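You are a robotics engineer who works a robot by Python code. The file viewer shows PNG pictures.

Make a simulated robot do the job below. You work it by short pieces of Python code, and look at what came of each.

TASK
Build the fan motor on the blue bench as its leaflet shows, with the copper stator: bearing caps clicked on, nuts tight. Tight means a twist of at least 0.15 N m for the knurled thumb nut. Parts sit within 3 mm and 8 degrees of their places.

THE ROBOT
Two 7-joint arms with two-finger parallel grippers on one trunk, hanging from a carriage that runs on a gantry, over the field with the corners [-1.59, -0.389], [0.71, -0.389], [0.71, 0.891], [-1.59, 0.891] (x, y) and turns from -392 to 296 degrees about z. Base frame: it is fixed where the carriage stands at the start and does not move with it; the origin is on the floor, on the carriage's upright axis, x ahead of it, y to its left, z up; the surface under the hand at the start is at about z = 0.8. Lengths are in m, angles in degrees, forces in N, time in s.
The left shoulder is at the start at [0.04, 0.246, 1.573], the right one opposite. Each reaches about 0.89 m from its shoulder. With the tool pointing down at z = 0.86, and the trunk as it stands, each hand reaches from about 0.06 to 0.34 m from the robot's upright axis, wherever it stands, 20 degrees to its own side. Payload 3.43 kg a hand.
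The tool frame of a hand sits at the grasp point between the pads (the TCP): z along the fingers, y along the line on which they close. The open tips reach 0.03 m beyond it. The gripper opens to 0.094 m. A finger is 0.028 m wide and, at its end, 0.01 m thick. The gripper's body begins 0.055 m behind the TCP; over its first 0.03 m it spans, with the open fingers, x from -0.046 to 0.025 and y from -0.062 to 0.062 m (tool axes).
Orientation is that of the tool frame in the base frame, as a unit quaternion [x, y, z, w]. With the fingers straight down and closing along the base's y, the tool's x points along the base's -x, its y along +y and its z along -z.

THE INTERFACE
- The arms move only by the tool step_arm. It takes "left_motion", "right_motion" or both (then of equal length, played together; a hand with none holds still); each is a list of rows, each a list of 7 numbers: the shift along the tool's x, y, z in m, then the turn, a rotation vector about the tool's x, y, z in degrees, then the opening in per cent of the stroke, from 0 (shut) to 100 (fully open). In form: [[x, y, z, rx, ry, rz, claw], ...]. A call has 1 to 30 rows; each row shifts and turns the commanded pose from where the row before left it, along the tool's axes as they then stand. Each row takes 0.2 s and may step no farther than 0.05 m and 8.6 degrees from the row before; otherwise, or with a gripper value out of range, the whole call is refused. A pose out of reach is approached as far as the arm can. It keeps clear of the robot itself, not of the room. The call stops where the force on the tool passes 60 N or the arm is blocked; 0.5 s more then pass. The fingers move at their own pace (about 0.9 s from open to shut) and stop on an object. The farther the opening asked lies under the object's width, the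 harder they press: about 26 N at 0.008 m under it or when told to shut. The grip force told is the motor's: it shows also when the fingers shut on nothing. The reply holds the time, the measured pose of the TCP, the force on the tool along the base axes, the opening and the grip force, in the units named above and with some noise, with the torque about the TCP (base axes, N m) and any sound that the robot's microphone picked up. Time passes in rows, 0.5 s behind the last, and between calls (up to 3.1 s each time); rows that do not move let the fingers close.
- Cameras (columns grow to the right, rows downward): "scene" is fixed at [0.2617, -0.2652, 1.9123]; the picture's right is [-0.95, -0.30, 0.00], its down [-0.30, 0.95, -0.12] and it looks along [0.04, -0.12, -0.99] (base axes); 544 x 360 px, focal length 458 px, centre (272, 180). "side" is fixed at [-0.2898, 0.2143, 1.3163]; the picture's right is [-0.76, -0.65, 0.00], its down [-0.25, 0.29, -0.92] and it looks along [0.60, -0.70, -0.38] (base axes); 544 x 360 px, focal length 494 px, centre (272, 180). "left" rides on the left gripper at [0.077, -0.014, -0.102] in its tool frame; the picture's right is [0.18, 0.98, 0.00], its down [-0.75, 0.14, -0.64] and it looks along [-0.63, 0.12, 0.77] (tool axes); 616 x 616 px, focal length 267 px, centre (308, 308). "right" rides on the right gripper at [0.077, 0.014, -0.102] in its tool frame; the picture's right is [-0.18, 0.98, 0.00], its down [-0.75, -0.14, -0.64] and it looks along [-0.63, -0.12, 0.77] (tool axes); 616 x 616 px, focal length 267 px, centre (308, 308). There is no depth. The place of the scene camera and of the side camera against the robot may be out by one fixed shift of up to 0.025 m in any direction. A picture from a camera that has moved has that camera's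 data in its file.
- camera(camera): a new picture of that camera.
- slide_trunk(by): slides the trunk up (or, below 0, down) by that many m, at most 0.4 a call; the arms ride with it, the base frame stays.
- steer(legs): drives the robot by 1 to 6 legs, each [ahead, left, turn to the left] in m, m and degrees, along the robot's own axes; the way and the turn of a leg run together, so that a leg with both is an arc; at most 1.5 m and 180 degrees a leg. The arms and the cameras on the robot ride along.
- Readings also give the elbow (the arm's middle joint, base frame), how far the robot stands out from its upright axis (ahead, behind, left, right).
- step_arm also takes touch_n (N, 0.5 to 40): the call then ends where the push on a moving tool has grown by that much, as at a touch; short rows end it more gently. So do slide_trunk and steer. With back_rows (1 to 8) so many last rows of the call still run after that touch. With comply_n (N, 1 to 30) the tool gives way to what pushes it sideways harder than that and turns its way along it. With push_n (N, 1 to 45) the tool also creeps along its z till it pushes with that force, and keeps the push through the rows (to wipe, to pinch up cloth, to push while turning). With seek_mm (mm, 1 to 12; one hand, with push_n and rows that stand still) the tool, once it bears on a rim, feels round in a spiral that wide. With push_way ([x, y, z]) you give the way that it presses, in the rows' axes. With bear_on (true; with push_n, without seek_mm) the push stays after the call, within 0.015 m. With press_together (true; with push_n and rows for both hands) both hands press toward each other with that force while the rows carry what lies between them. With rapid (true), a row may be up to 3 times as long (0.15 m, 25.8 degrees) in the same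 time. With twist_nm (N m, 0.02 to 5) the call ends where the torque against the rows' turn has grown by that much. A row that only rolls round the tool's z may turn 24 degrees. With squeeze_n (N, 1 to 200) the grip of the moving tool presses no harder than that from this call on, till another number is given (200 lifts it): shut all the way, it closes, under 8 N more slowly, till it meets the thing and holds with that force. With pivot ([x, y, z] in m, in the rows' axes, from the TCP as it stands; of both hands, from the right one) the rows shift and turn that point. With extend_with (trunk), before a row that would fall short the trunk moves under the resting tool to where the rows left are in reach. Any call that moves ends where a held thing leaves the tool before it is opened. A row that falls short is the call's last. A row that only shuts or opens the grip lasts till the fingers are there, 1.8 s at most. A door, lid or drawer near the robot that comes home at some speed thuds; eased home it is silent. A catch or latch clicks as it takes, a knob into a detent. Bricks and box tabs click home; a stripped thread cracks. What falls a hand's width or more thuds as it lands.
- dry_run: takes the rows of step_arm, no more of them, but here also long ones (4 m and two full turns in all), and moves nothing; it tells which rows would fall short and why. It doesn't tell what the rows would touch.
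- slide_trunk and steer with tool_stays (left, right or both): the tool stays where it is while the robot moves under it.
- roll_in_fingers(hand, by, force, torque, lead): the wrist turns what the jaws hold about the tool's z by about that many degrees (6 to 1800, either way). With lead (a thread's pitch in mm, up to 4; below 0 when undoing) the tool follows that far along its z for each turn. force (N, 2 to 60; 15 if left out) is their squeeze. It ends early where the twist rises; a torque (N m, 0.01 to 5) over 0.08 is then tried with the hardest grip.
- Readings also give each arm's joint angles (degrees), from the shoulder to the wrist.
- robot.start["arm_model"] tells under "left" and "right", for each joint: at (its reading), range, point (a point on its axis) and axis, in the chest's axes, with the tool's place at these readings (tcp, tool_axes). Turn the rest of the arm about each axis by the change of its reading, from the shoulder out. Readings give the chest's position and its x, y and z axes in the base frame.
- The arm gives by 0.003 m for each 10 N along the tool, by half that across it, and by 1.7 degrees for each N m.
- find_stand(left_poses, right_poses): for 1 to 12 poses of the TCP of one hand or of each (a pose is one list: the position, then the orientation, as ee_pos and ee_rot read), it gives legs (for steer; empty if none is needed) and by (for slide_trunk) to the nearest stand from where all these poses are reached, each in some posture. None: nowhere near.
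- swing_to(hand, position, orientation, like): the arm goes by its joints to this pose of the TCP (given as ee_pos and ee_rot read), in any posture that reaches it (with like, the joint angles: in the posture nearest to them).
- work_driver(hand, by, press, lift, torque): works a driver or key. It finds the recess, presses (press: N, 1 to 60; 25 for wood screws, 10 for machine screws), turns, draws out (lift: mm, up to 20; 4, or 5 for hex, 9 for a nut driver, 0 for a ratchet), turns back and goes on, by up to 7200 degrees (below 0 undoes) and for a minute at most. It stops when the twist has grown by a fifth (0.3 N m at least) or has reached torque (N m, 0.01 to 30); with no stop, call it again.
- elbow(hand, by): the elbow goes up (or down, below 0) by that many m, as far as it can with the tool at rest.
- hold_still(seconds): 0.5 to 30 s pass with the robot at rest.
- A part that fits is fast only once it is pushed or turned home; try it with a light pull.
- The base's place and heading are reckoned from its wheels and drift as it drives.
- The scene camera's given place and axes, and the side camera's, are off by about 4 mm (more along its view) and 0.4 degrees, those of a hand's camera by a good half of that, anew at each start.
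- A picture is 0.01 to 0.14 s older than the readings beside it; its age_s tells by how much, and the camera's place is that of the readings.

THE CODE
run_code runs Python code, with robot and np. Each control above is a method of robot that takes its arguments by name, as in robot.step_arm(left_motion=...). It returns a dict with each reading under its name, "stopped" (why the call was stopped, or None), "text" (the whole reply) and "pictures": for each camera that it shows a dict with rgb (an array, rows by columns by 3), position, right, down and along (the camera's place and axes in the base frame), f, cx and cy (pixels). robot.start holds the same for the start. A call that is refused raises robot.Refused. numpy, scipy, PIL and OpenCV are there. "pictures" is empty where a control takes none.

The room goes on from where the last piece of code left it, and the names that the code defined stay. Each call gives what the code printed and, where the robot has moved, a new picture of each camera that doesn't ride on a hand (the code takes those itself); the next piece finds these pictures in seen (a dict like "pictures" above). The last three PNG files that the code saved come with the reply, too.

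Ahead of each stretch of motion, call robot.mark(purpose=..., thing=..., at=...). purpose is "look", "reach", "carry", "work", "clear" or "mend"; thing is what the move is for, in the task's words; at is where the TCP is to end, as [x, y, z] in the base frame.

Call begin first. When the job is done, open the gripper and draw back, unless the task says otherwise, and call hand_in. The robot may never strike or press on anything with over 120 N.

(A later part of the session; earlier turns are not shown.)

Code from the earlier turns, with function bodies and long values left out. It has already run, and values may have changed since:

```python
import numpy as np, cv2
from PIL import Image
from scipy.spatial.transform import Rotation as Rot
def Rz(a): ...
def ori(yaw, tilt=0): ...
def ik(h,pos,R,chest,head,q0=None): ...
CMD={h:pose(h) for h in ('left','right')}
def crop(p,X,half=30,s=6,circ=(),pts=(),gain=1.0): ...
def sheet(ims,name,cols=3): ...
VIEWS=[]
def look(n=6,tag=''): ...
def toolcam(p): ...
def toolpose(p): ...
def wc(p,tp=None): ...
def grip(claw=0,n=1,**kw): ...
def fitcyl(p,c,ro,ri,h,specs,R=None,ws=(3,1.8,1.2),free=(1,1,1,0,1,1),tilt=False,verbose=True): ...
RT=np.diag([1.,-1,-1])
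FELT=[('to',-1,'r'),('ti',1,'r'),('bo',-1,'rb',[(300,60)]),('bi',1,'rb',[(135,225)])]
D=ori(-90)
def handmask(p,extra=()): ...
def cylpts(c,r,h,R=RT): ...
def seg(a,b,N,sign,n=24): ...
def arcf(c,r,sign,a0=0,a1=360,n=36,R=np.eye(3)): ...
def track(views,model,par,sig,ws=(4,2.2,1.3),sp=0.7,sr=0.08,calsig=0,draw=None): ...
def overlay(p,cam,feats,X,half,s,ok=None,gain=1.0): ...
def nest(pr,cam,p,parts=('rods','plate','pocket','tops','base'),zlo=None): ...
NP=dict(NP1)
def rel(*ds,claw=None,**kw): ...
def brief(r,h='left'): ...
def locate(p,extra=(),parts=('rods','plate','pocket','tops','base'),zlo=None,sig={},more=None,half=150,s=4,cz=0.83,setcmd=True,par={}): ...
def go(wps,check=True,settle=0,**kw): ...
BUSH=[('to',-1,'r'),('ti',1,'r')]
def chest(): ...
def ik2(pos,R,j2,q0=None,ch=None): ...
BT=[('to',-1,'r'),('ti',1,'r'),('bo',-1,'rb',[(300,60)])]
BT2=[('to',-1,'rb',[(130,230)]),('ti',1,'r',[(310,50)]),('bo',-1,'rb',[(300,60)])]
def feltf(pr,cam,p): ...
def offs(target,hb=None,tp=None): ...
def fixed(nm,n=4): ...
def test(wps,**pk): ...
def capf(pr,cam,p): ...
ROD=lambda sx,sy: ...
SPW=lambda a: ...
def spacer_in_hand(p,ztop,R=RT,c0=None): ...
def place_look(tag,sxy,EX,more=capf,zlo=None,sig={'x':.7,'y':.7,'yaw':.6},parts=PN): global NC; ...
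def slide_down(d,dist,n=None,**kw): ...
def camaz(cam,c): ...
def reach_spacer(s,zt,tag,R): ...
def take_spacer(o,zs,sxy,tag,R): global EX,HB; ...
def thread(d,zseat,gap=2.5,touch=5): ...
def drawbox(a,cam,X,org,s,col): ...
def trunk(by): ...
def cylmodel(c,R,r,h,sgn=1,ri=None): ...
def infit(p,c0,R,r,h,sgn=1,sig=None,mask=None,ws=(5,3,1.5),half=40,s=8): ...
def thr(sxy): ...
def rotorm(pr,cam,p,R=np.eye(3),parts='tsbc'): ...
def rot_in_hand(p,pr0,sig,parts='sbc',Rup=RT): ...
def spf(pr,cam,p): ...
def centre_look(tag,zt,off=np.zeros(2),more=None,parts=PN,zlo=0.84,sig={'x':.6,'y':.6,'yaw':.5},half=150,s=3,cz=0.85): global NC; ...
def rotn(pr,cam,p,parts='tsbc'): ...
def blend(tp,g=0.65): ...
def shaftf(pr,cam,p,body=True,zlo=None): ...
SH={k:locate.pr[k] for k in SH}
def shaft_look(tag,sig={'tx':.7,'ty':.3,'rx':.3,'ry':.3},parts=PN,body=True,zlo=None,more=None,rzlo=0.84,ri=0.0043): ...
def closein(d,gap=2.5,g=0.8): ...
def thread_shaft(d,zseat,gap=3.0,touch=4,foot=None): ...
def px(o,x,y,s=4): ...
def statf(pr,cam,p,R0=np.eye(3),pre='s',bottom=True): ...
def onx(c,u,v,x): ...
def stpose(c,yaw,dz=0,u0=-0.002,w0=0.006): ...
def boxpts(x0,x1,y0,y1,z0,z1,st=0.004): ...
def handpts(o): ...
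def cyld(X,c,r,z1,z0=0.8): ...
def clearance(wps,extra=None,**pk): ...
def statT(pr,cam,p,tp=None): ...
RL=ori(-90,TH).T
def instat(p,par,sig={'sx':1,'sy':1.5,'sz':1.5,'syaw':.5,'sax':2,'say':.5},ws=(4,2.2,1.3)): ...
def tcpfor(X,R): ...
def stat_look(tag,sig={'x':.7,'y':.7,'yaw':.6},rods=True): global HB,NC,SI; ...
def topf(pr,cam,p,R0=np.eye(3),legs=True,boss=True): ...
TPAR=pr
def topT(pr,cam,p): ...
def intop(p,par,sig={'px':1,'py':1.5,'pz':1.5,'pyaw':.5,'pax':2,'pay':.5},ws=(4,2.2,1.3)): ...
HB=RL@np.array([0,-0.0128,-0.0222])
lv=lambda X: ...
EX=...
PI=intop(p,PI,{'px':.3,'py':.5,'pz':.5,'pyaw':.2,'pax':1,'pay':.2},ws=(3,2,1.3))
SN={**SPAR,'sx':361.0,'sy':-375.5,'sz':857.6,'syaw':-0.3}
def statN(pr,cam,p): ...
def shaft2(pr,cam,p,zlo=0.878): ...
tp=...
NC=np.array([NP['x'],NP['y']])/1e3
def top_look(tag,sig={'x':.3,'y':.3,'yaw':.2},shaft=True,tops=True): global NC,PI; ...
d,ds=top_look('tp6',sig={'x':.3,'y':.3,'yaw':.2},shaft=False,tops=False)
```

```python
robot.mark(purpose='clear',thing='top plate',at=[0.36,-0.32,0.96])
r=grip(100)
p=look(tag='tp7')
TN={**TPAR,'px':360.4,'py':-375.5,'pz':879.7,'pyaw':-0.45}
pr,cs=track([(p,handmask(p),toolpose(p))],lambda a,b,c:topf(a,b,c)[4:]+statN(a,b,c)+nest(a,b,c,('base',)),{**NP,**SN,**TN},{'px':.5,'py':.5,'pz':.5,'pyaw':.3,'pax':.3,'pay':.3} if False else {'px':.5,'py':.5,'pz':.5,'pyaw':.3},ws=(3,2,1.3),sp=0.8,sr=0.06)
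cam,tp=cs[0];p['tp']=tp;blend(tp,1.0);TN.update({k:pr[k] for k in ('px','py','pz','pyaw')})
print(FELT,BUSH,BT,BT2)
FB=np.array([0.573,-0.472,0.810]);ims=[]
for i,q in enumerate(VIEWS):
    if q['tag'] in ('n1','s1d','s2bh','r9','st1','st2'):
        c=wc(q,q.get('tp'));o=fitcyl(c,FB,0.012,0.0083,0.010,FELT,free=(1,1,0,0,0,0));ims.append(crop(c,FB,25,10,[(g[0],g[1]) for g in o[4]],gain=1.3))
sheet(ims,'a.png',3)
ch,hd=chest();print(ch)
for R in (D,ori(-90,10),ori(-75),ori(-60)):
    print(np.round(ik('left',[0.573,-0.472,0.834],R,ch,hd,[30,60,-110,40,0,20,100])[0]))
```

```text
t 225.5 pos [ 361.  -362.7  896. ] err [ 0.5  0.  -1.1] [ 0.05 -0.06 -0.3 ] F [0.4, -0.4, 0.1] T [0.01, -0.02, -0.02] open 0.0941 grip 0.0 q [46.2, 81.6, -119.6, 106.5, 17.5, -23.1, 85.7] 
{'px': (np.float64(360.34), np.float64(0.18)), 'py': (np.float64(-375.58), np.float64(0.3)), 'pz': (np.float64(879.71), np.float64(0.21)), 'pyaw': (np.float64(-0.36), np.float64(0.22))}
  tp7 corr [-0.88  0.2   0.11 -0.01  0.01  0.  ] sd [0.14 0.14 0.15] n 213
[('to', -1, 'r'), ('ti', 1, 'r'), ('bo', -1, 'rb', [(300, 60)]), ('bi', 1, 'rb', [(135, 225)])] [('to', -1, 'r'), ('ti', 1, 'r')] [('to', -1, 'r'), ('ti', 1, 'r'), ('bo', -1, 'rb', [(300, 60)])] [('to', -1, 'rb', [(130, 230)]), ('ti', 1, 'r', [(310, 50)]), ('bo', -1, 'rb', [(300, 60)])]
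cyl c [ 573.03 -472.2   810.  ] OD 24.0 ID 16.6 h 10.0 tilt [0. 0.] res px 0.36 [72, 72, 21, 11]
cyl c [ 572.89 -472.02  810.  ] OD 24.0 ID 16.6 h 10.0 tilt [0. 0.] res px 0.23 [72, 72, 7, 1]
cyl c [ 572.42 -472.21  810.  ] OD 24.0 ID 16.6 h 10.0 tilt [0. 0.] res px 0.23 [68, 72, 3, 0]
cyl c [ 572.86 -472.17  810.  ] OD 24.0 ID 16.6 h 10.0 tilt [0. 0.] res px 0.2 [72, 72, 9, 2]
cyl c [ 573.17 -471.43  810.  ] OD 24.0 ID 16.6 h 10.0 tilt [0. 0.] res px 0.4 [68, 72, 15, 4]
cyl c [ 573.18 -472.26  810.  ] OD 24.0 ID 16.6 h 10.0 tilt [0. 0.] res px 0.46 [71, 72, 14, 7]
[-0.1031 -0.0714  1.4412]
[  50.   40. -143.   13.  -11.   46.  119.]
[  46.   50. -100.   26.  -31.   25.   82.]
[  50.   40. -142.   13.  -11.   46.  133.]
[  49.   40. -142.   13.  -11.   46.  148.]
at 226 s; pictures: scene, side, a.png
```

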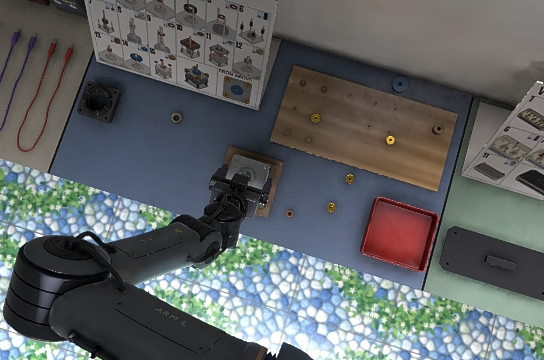

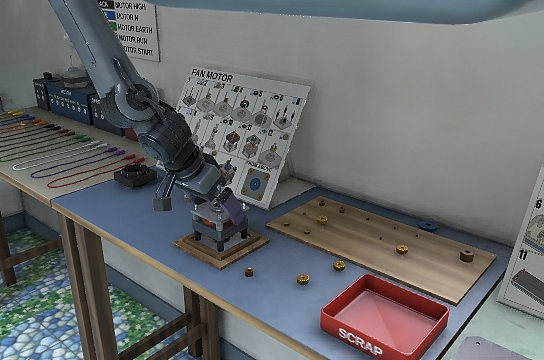

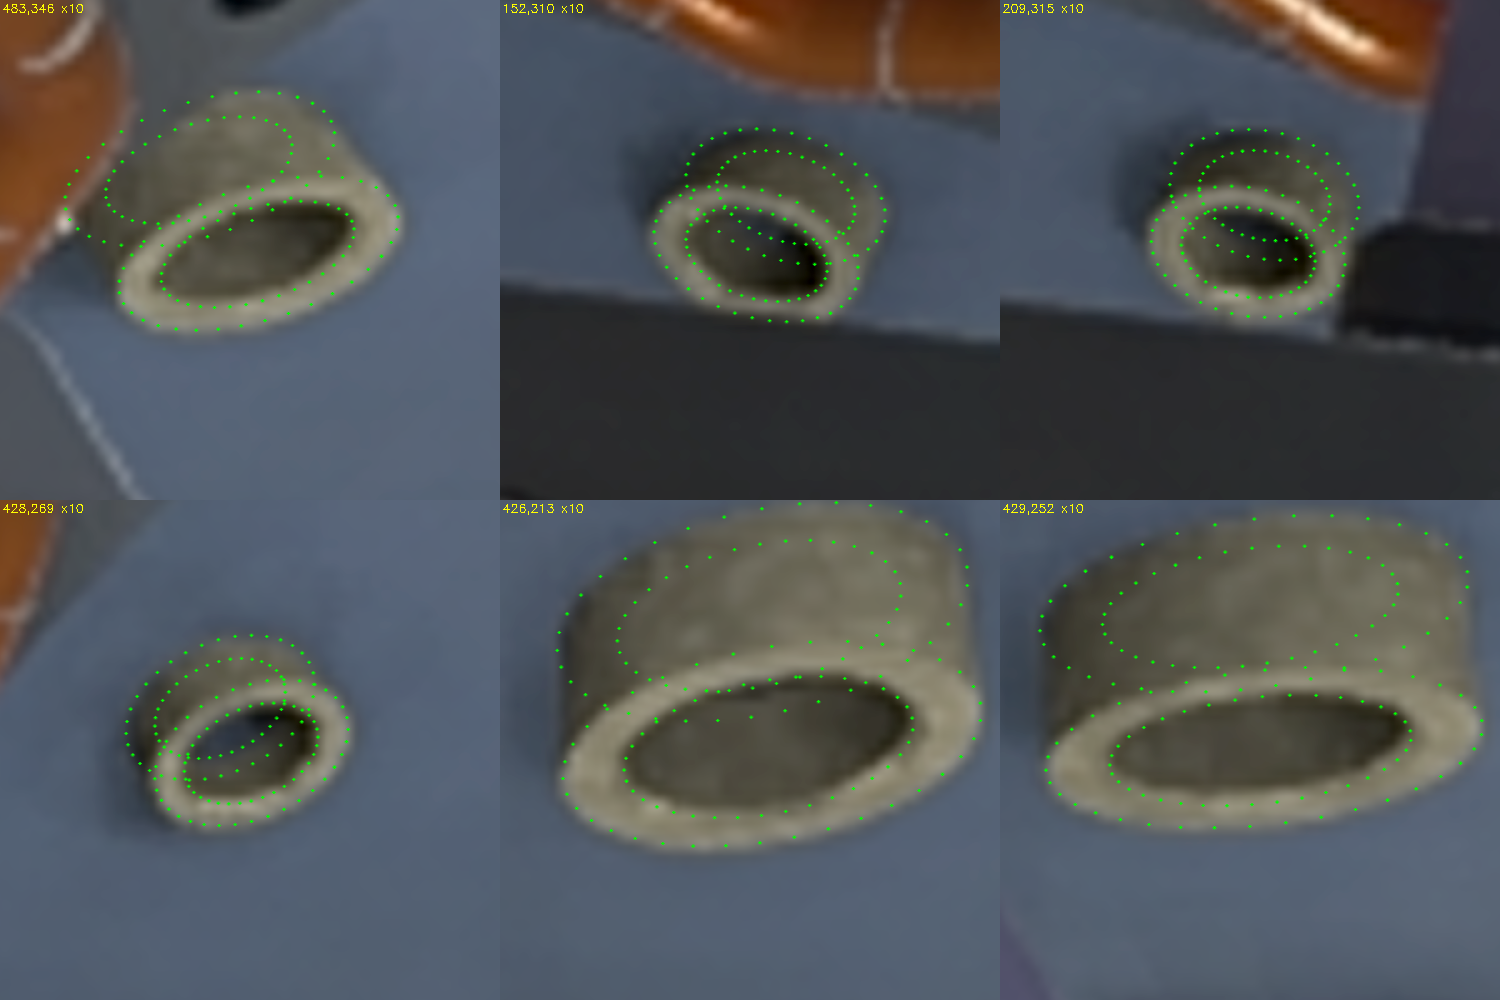

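```python
FB=np.array([0.5729,-0.4721,0.810]);Pf=FB+[0,0,0.0255]
pc,Rc_=CMD['left']
wE=[(pc-Rc_[:,2]*0.075,Rc_,100),(np.array([0.48,-0.35,0.95]),ori(-90,20),65),(Pf+[0,0,0.058],D,44)]
clearance(wE,rad=0.025)
if test(wE,rad=0.025):
    robot.mark(purpose='reach',thing='felt ring',at=[float(x) for x in Pf])
    r=go(wE,rad=0.025)
    r=trunk(-0.04)
    p=look(tag='f1');cam=wc(p);o=fitcyl(cam,FB,0.012,0.0083,0.010,FELT,free=(1,1,0,0,0,0));tp=toolpose(p)
    print((o[0]+[0,0,0.0255]-tp[0])*1e3)
    sheet([p['rgb'],crop(cam,FB,50,6,[(g[0],g[1]) for g in o[4]],gain=1.3)],'a.png',2)
```

```text
[[ 30  43  30  11  20  50  79  96 112 136 155]
 [ 11  13  27  37  31  37  62  81  97 119 130]
 [ 69  90 116 122 119 114 102  89  77  68  64]]
11 every row is in reach
t 228.8 pos [ 573.1 -469.6  893.6] err [0.2 2.5 0.1] [ 0.08  0.08 -0.08] F [0.5, 0.3, -0.3] T [-0.01, -0.02, 0.03] open 0.0408 grip 0.1 q [60.0, 54.6, -110.1, 34.7, -47.1, 23.2, 81.4] 
t 229.9 pos [ 573.2 -470.8  854. ] err [0.3 1.3 0.5] [ 0.08  0.08 -0.  ] F [-1.1, -1.1, 0.3] T [-0.03, -0.01, 0.0] open 0.0408 grip 0.0 q [60.2, 54.6, -110.6, 34.6, -46.9, 23.5, 81.6] 
cyl c [ 573.39 -471.51  810.  ] OD 24.0 ID 16.6 h 10.0 tilt [0. 0.] res px 0.3 [59, 72, 15, 10]
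[ -0.32918902  -0.49565134 -18.600585  ]
at 230 s; pictures: scene, side, a.png
```

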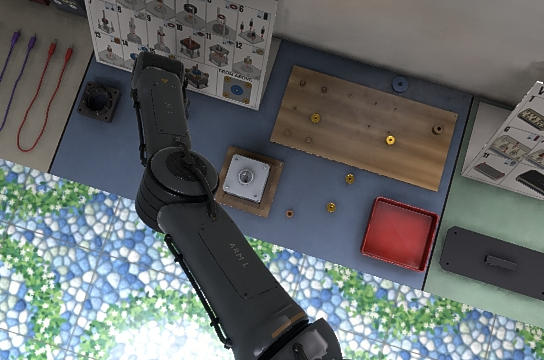

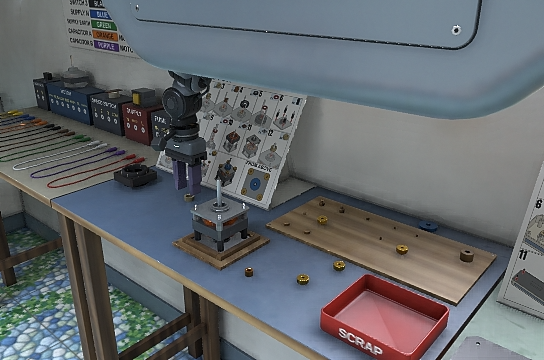

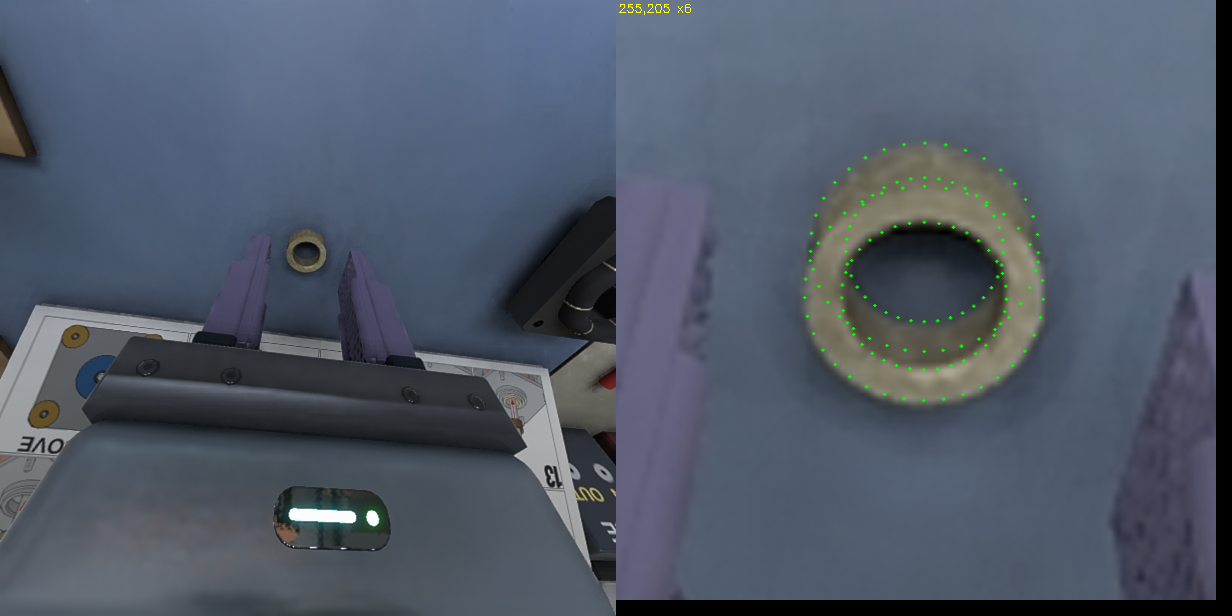

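```python
r=rel((-0.2,-0.2,-8),(0,0,-7),(0,0,-3.6),claw=[42,40,38])
r=grip(0,squeeze_n=9)
p=look(tag='f2');tc_=toolcam(p)
o=fitcyl(tc_,[0,0,0.0255],0.012,0.0083,0.010,[('to',-1,'r',[(300,60),(130,230)]),('ti',1,'r'),('bo',-1,'rb',[(300,60)])],R=RT,free=(1,1,1,0,0,0))
print(RT)
sheet([p['rgb'],crop(tc_,[0,0,0.028],40,8,[(g[0],g[1],g[2]) for g in o[4]],gain=1.3)],'a.png',2)
```

```text
t 231.0 pos [ 573.1 -472.3  836.1] err [0.4 0.  1.2] [-0.    0.16 -0.08] F [-0.8, 0.3, -0.1] T [0.02, -0.02, 0.0] open 0.036 grip 0.1 q [57.0, 49.7, -112.4, 26.4, -44.5, 28.3, 82.1] 
t 232.4 pos [ 572.9 -472.2  836. ] err [0.2 0.1 1.1] [-0.    0.16 -0.08] F [-0.2, 0.6, 0.4] T [-0.02, -0.03, 0.04] open 0.0234 grip 7.2 q [57.0, 49.7, -112.4, 26.5, -44.5, 28.2, 82.1] 
cyl c [-0.09 -0.07 26.38] OD 24.0 ID 16.6 h 10.0 tilt [0. 0.] res px 0.31 [31, 64, 25]
[[ 1.  0.  0.]
 [ 0. -1.  0.]
 [ 0.  0. -1.]]
at 232 s; pictures: scene, side, a.png
```

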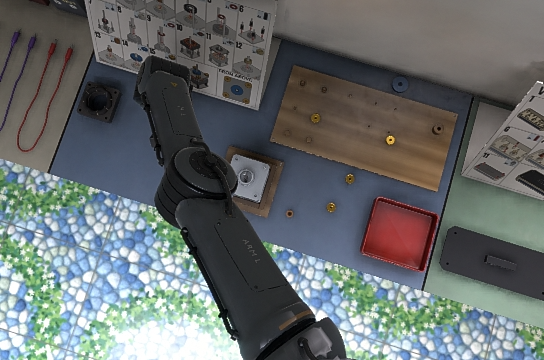

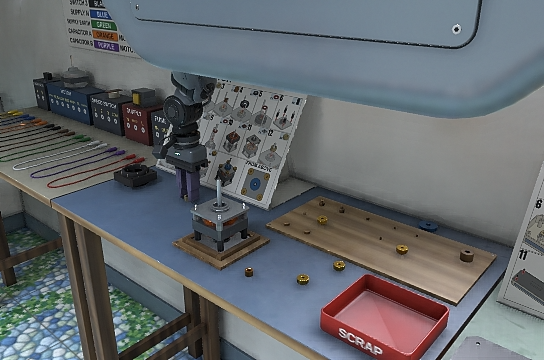

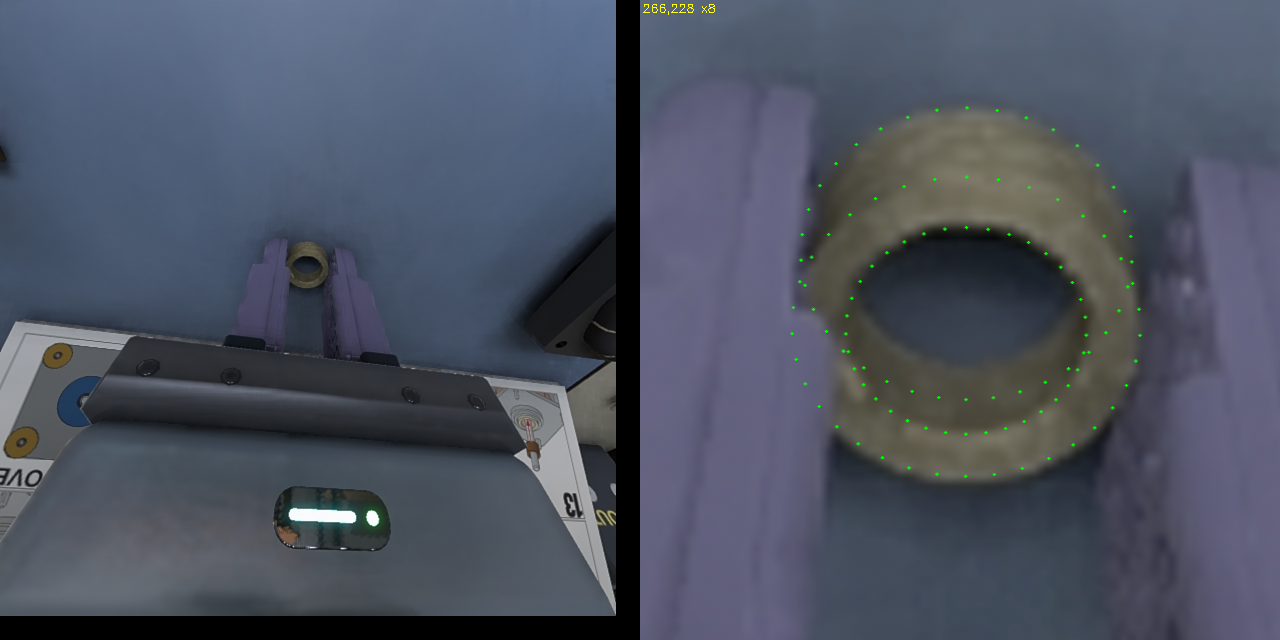

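```python
HB=np.array([-0.0001,-0.0001,0.0362]);EX=[cylpts([0,0,0.0262],0.0125,0.010)]
robot.mark(purpose='carry',thing='felt ring',at=[0.3604,-0.3755,0.9185])
r=trunk(0.06)
pc=CMD['left'][0]
wF=[(np.array([0.45,-0.415,0.992]),D,0),(np.array([0.3606,-0.3758,0.992]),D,0),(np.array([0.3606,-0.3758,0.984]),D,0)]
clearance([(w[0],w[1],25) for w in wF],extra=EX[0],rad=0.02)
r=go(wF,rad=0.02)
def topN(pr,cam,p,rim=True,tops=True,shaft=False):
    R=Rz(pr['pyaw']);c=np.array([pr['px'],pr['py'],pr['pz']])/1e3;Q=lambda x,y,z:c+R@np.array([x,y,z])/1e3
    fe=[];C=R.T@(cam['position']-c)*1e3;h=pr['ph']
    for N in ([1,0,0],[-1,0,0],[0,-1,0],[0,1,0]):
        N=np.array(N);T_=np.array([-N[1],N[0],0])
        fe.append(seg(Q(*(N*h+T_*35)[:2],0),Q(*(N*h-T_*35)[:2],0),R@N,0,24))
    a=np.degrees(np.arctan2(C[1],C[0]))
    if rim: fe+=[arcf(Q(0,0,pr['pb']),pr['pri']/1e3,0,a-80,a+80,n=20,R=R),arcf(Q(0,0,0),pr['pro']/1e3,0,a-70,a+70,n=20,R=R)]
    if tops: fe+=nest(pr,cam,p,('tops',))
    if shaft: fe+=shaftf(pr,cam,p,False,0.895)
    return fe
TN['pro']=17.5
def asm_look(tag,sig={'px':.3,'py':.3,'pyaw':.2},rim=True,shaft=False,tops=True,more=None,par={},ex=None,half=110,s=4):
    p=look(tag=tag)
    cam,tp=locate(p,EX if ex is None else ex,parts=('base',),more=lambda a,b,c:topN(a,b,c,rim,tops,shaft)+(more(a,b,c) if more else []),par={**TN,**SH,**par},sig=sig,half=half,s=s,cz=0.885)
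    for k in sig:
        for D_ in (NP,TN,SH):
            if k in D_: D_[k]=locate.pr[k]
    asm_look.cam=cam;return cam,tp
cam,tp=asm_look('f3',sig={'px':.3,'py':.3,'pyaw':.2,'pro':1,'tx':.7,'ty':.5},shaft=True)
T_=np.array([SH['tx'],SH['ty'],SH['tz']])/1e3;offs(T_);d=offs(np.array([TN['px'],TN['py'],TN['pz']+8])/1e3)
sheet([locate.im,crop(cam,T_,44,10,[(T_,0.004)],gain=1.3)],'a.png',2)
```

```text
t 233.7 pos [ 574.6 -471.3  895.3] err [1.9 1.  0.4] [ 0.16  0.16 -0.08] F [-0.4, 0.5, -0.1] T [-0.01, 0.01, 0.01] open 0.0235 grip 6.7 q [57.3, 49.5, -114.0, 26.6, -43.5, 29.1, 83.3] 
[[150 126 109  98  75  44  22  15  11]
 [128 120 100  81  76  68  66  67  66]
 [ 62  76  97 117 138 152 156 156 148]]
t 235.9 pos [ 358.6 -373.4  985.8] err [-2.   2.4  1.8] [ 0.08  0.08 -0.08] F [0.2, -0.4, 0.5] T [0.0, 0.01, -0.02] open 0.0235 grip 7.6 q [56.1, 80.9, -93.5, 107.8, -55.6, -15.5, 111.0] 
{'px': (np.float64(360.55), np.float64(0.15)), 'py': (np.float64(-375.32), np.float64(0.16)), 'pyaw': (np.float64(-0.38), np.float64(0.15)), 'pro': (np.float64(18.02), np.float64(0.19)), 'tx': (np.float64(361.19), np.float64(0.33)), 'ty': (np.float64(-376.31), np.float64(0.49))}
  f3 corr [ 0.29 -0.26  0.47 -0.01 -0.03 -0.01] sd [0.2  0.2  0.34] n 221
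TCP [ 359.88 -374.63  985.81] vs cmd [-0.72  1.17  1.81] [ 0.03  0.07 -0.14]
to go [ 1.45 -1.59 -8.95]
to go [  0.81  -0.6  -61.91]
at 236 s; pictures: scene, side, a.png
```

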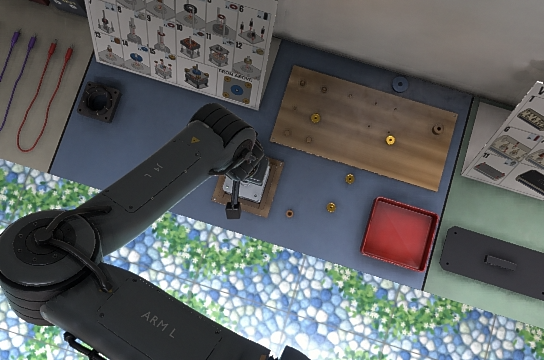

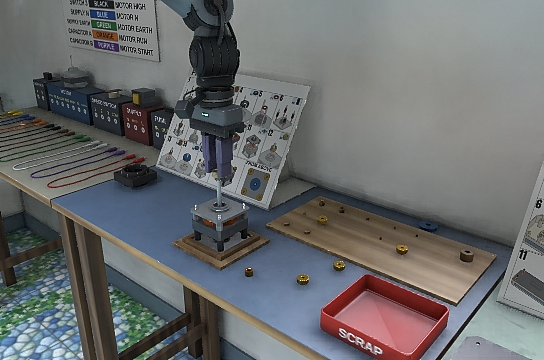

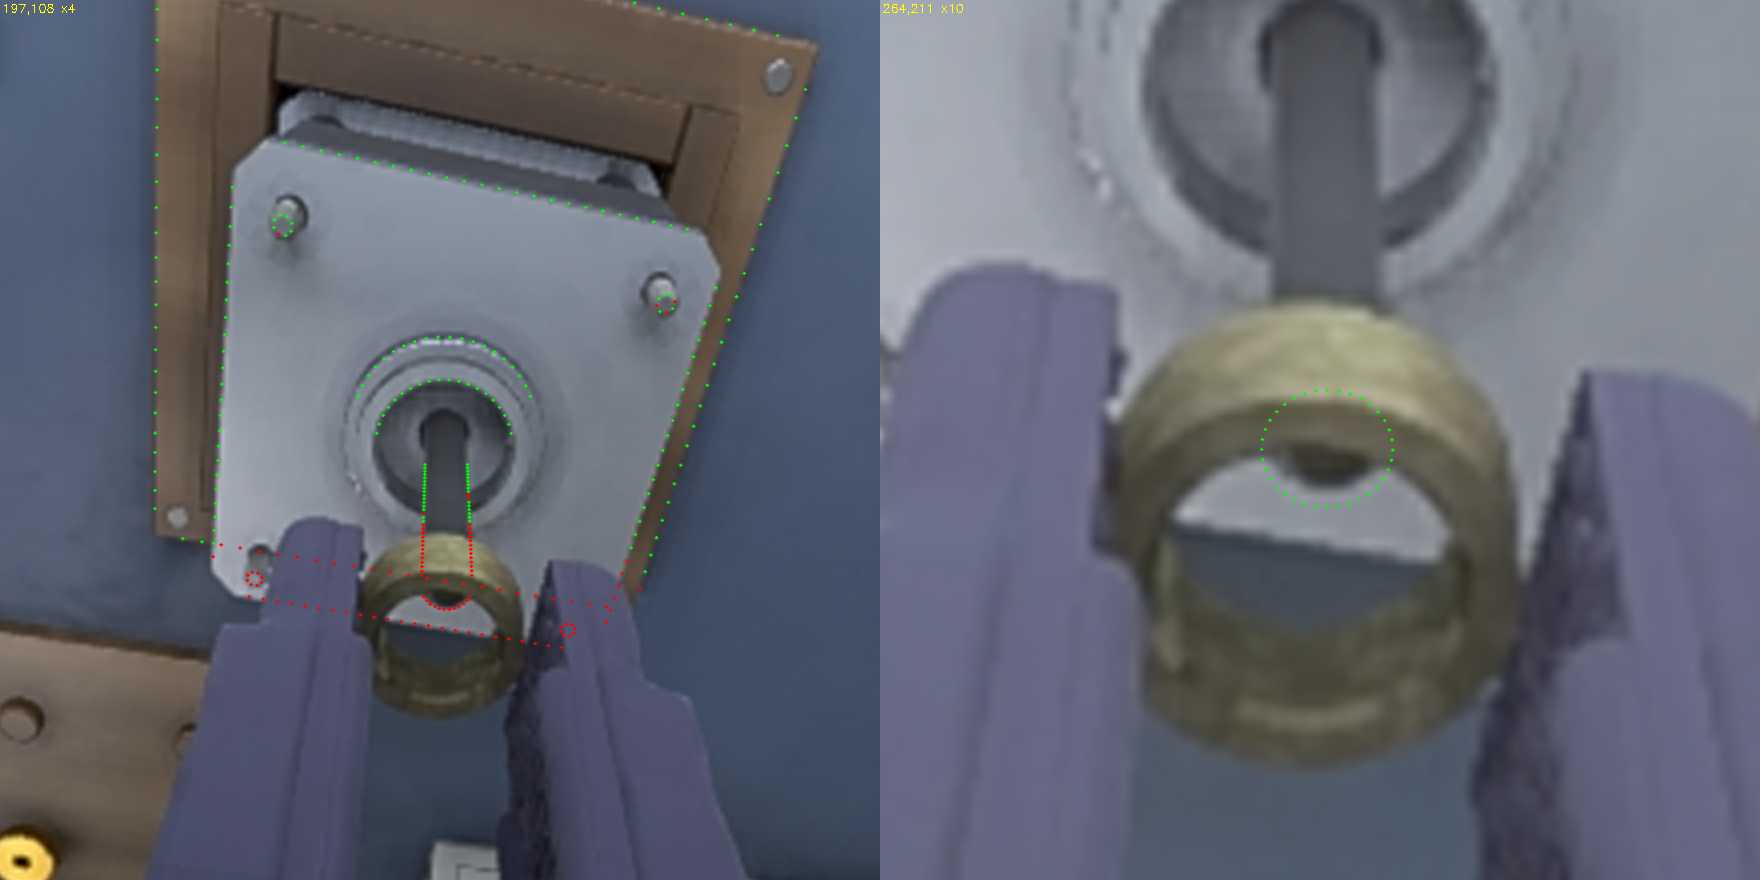

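```python
r=rel((0.35,-0.1,-6),(0,0,-12),(0,0,-15),(0,0,-13),(0,0,-8),(0,0,-3.8))
def felt_look(tag):
    cam,tp=asm_look(tag,sig={'px':.2,'py':.2,'pyaw':.2},rim=True)
    Pk=np.array([TN['px'],TN['py'],TN['pz']+8.2])/1e3;d=offs(Pk);cb=tp[0]+tp[1]@HB
    sheet([locate.im,crop(cam,Pk,44,10,[(Pk,0.013),(cb,0.012)],gain=1.3)],'a.png',2);return d
d=felt_look('f4')
```

```text
t 237.4 pos [ 362.6 -373.9  926.2] err [ 2.4  0.8 -1.8] [ 0.16  0.16 -0.08] F [0.4, -0.4, 0.3] T [-0.01, 0.01, -0.02] open 0.0235 grip 8.1 q [54.3, 74.9, -100.1, 99.2, -46.6, -15.0, 107.8] 
{'px': (np.float64(360.58), np.float64(0.14)), 'py': (np.float64(-374.99), np.float64(0.14)), 'pyaw': (np.float64(-0.39), np.float64(0.14))}
  f4 corr [-0.53 -0.42  0.41  0.03 -0.   -0.02] sd [0.16 0.16 0.25] n 151
TCP [ 362.98 -375.26  927.11] vs cmd [ 2.75 -0.53 -0.9 ] [ 0.14  0.13 -0.09]
to go [-2.22  0.29 -3.  ]
at 237 s; pictures: scene, side, a.png
```

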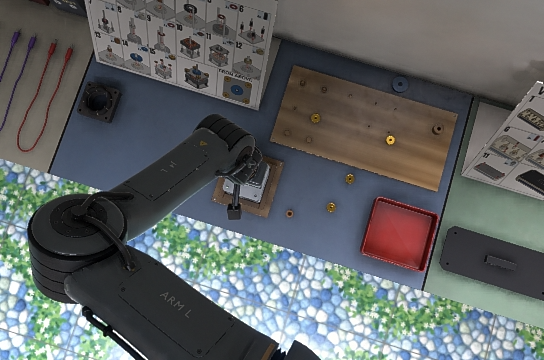

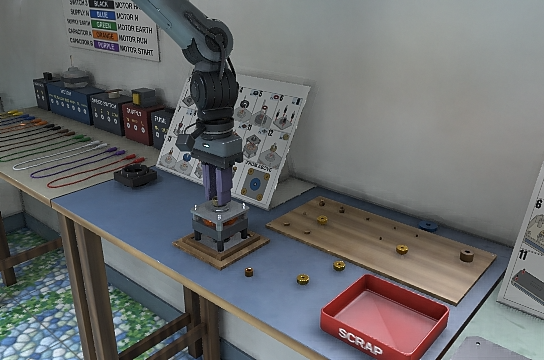

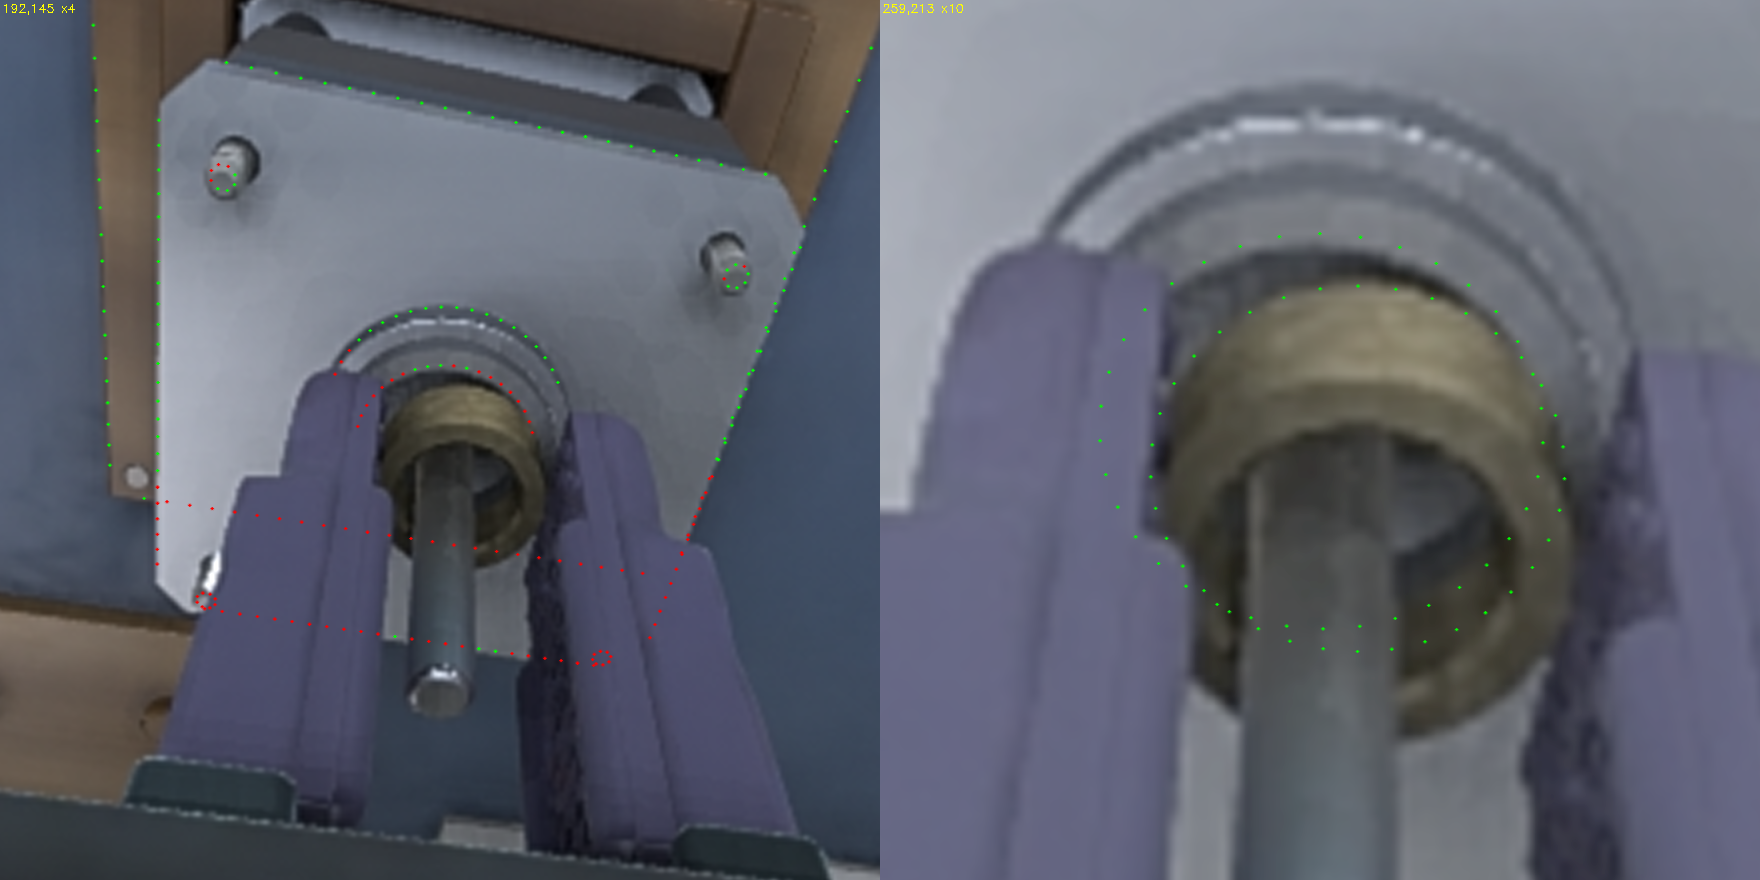

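```python
def topN(pr,cam,p,rim=True,tops=True,shaft=False):
    R=Rz(pr['pyaw']);c=np.array([pr['px'],pr['py'],pr['pz']])/1e3;Q=lambda x,y,z:c+R@np.array([x,y,z])/1e3
    fe=[];C=R.T@(cam['position']-c)*1e3;h=pr['ph']
    for N in ([1,0,0],[-1,0,0],[0,-1,0],[0,1,0]):
        N=np.array(N);T_=np.array([-N[1],N[0],0]);z=-5 if h+3<C@N<h+50 else 0
        fe.append(seg(Q(*(N*h+T_*35)[:2],z),Q(*(N*h-T_*35)[:2],z),R@N,0,24))
    a=np.degrees(np.arctan2(C[1],C[0]))
    if rim: fe+=[arcf(Q(0,0,pr['pb']),pr['pri']/1e3,1,a-80,a+80,n=24,R=R),arcf(Q(0,0,0),pr['pro']/1e3,1,a-70,a+70,n=20,R=R)]
    if tops:
        for sx in (1,-1):
            for sy in (1,-1):
                b=Q(sx*33,sy*33,0);a=camaz(cam,b);fe.append(arcf(b,0.00275,1,a-80,a+80,n=8))
    if shaft: fe+=shaftf(pr,cam,p,False,0.895)
    return fe
TN.update(px=360.35,py=-375.55,pyaw=-0.37)
vs=[(q,handmask(q,EX if q['tag'][0]=='f' else []),toolpose(q)) for q in VIEWS if q['tag'] in ('tp7','f3','f4')]
pr,cs=track(vs,lambda a,b,c:topN(a,b,c)+nest(a,b,c,('base',)),{**NP,**TN},{'px':.3,'py':.3,'pyaw':.2,'pb':.5,'pri':.5,'pro':.5},ws=(2.5,1.6,1.2),sp=0.8,sr=0.06)
TN.update({k:pr[k] for k in ('px','py','pyaw','pb','pri','pro')})
cam,tp=cs[-1];VIEWS[-1]['tp']=tp;blend(tp,1.0)
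Pk=np.array([TN['px'],TN['py'],TN['pz']+TN['pb']])/1e3;d=offs(Pk)
sheet([overlay(v[0],c[0],topN(pr,c[0],v[0])+nest(pr,c[0],v[0],('base',)),Pk,110,4,e[2],gain=1.2) for v,c,e in list(zip(vs,cs,track.E))[1:]],'a.png',2)
```

```text
{'px': (np.float64(360.51), np.float64(0.1)), 'py': (np.float64(-375.64), np.float64(0.12)), 'pyaw': (np.float64(-0.41), np.float64(0.1)), 'pb': (np.float64(8.54), np.float64(0.16)), 'pri': (np.float64(13.36), np.float64(0.14)), 'pro': (np.float64(19.29), np.float64(0.1))}
  tp7 corr [-0.78  0.23  0.21 -0.01  0.03  0.01] sd [0.12 0.15 0.11] n 185
  f3 corr [ 0.27 -0.26  0.62 -0.   -0.03 -0.01] sd [0.17 0.19 0.33] n 197
  f4 corr [-0.56  0.03  0.55  0.   -0.   -0.03] sd [0.14 0.15 0.23] n 163
to go [-2.26 -0.79 -2.8 ]
at 237 s; pictures: a.png
```

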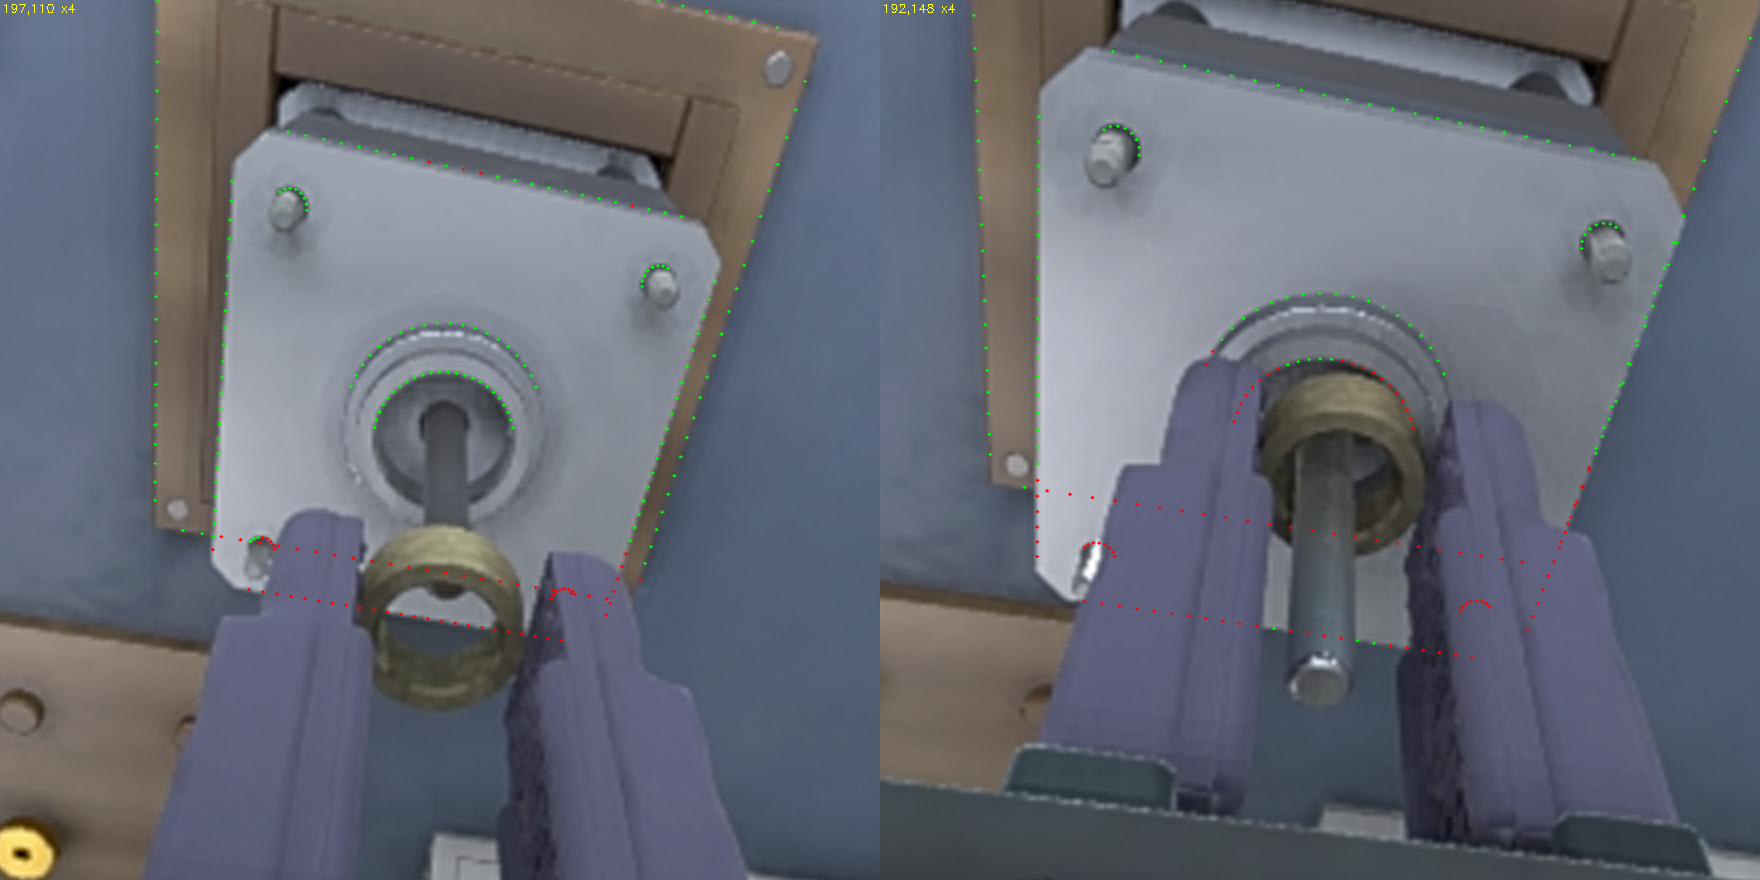

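```python
r=rel((-1.2,-0.8,-0.5),(0,0,-1.0),(0,0,-1.2),(0,0,-1.3),(0,0,-1.5),(0,0,-1.5),(0,0,-1.3),touch_n=3)
def felt_look(tag,rim=True):
    cam,tp=asm_look(tag,sig={'px':.1,'py':.1,'pyaw':.1},rim=rim)
    Pk=np.array([TN['px'],TN['py'],TN['pz']+TN['pb']])/1e3;d=offs(Pk);cb=tp[0]+tp[1]@HB
    sheet([locate.im,crop(cam,Pk,44,10,[(Pk,0.0133),(cb,0.012)],gain=1.3)],'a.png',2);return d
d=felt_look('f5')
```

```text
t 239.1 pos [ 360.2 -377.4  922.4] err [0. 0. 0.] [ 0.16  0.16 -0.08] F [0.8, 0.1, -0.4] T [0.0, 0.01, 0.0] open 0.0235 grip 7.0 q [53.9, 74.2, -99.9, 98.8, -46.5, -15.3, 108.1] STOP
   > stopped in row 6 (left hand): the force on the tool changed by as much as was asked; the commanded pose now lies on the row's line, as far along as the tool got
{'px': (np.float64(360.45), np.float64(0.09)), 'py': (np.float64(-375.69), np.float64(0.09)), 'pyaw': (np.float64(-0.4), np.float64(0.09))}
  f5 corr [-0.18  0.75  1.09 -0.02  0.03 -0.01] sd [0.13 0.13 0.23] n 144
TCP [ 360.01 -376.68  924.05] vs cmd [-0.19  0.72  1.65] [ 0.13  0.13 -0.06]
to go [0.62 1.   0.39]
at 239 s; pictures: scene, side, a.png
```

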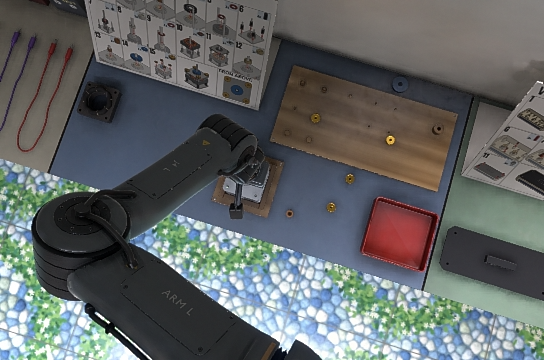

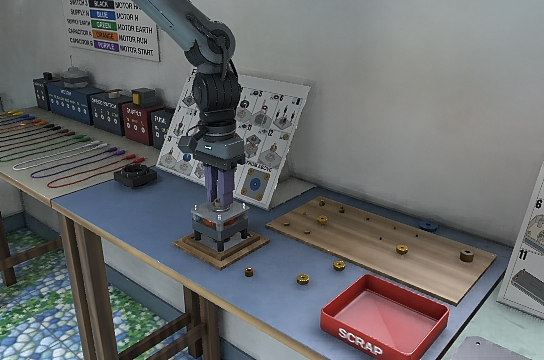

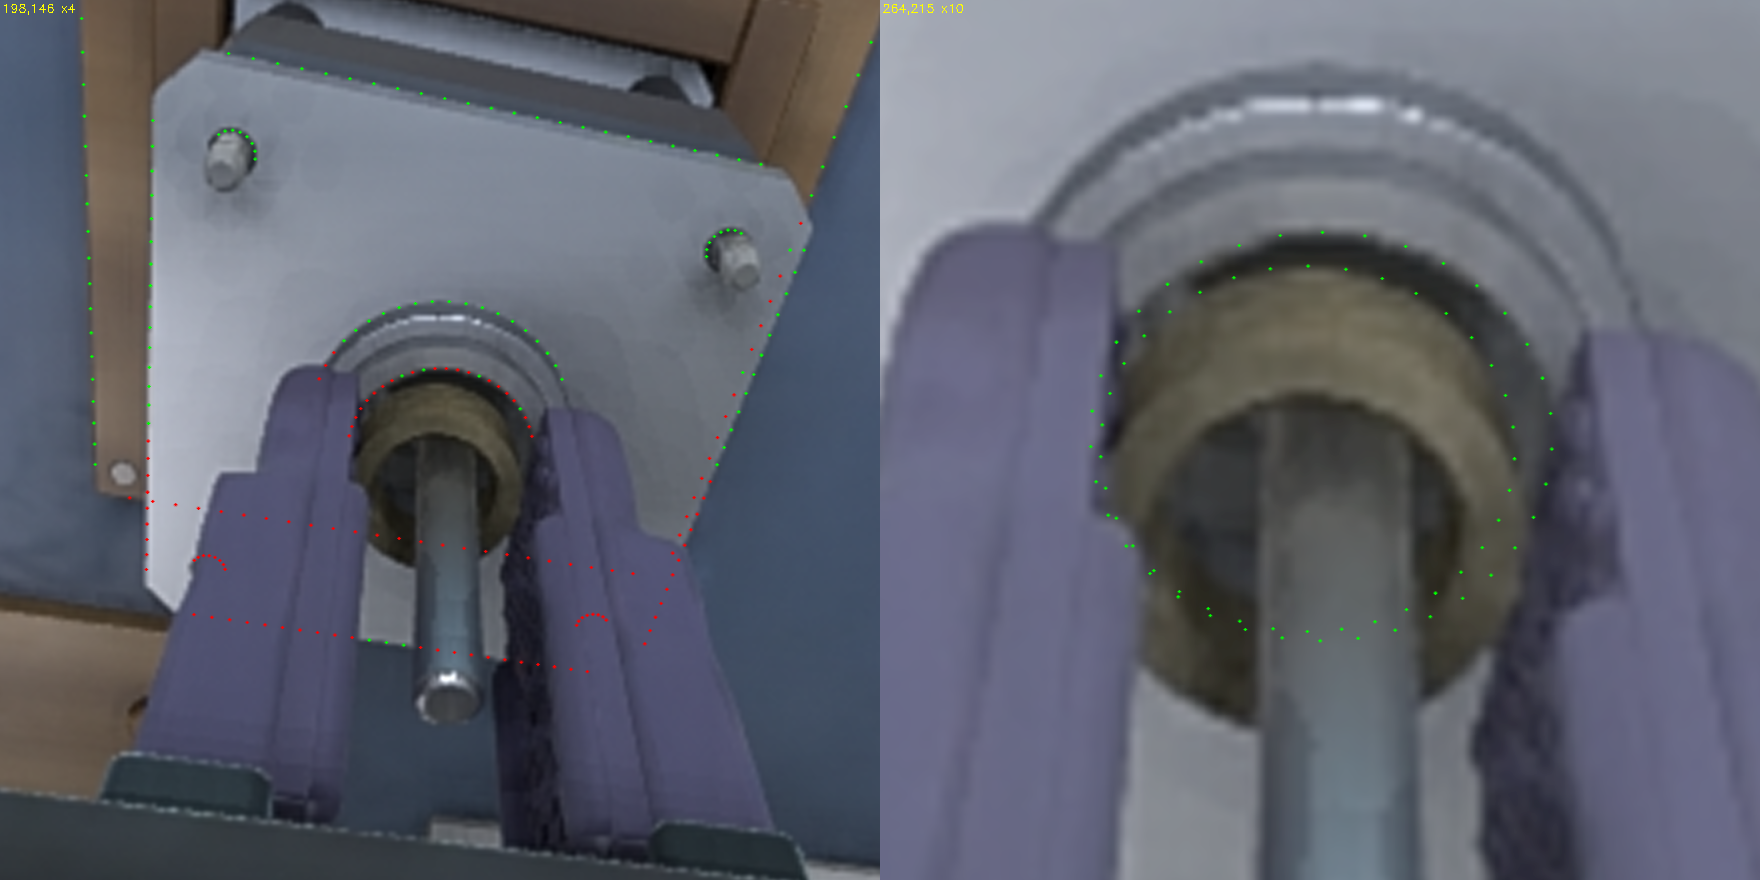

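```python
def rel_fit(p,ex,rim=True,ws=(5,3,1.8,1.2)):
    pr,cs=track([(p,handmask(p,ex),toolpose(p))],lambda a,b,c:topN(a,b,c,rim),TN,{'pyaw':.1},ws=ws,sp=1.2,sr=0.06)
    cam,tp=cs[0];p['tp']=tp;print(np.round(tp[0]*1e3,2))
    Pk=np.array([TN['px'],TN['py'],TN['pz']+TN['pb']])/1e3;d=offs(Pk,tp=tp)
    return overlay(p,cam,topN(pr,cam,p,rim)+nest(NP,cam,p,('base',)),Pk,110,4,None,gain=1.2),d
p2=look(tag='f5b')
ims=[rel_fit(q,EX)[0] for q in (VIEWS[-3],VIEWS[-1])]
sheet(ims,'a.png',2)
```

```text
{'pyaw': (np.float64(-0.39), np.float64(0.09))}
  f4 corr [-0.62  0.02  0.7   0.01  0.   -0.  ] sd [0.1  0.12 0.27] n 96
[ 362.89 -374.83  927.39]
to go [-2.25 -0.84 -2.95]
{'pyaw': (np.float64(-0.39), np.float64(0.09))}
  f5b corr [-0.17  0.79  1.2   0.01 -0.   -0.  ] sd [0.1  0.11 0.27] n 90
[ 360.03 -376.64  924.15]
to go [0.59 0.95 0.29]
at 239 s; pictures: a.png
```

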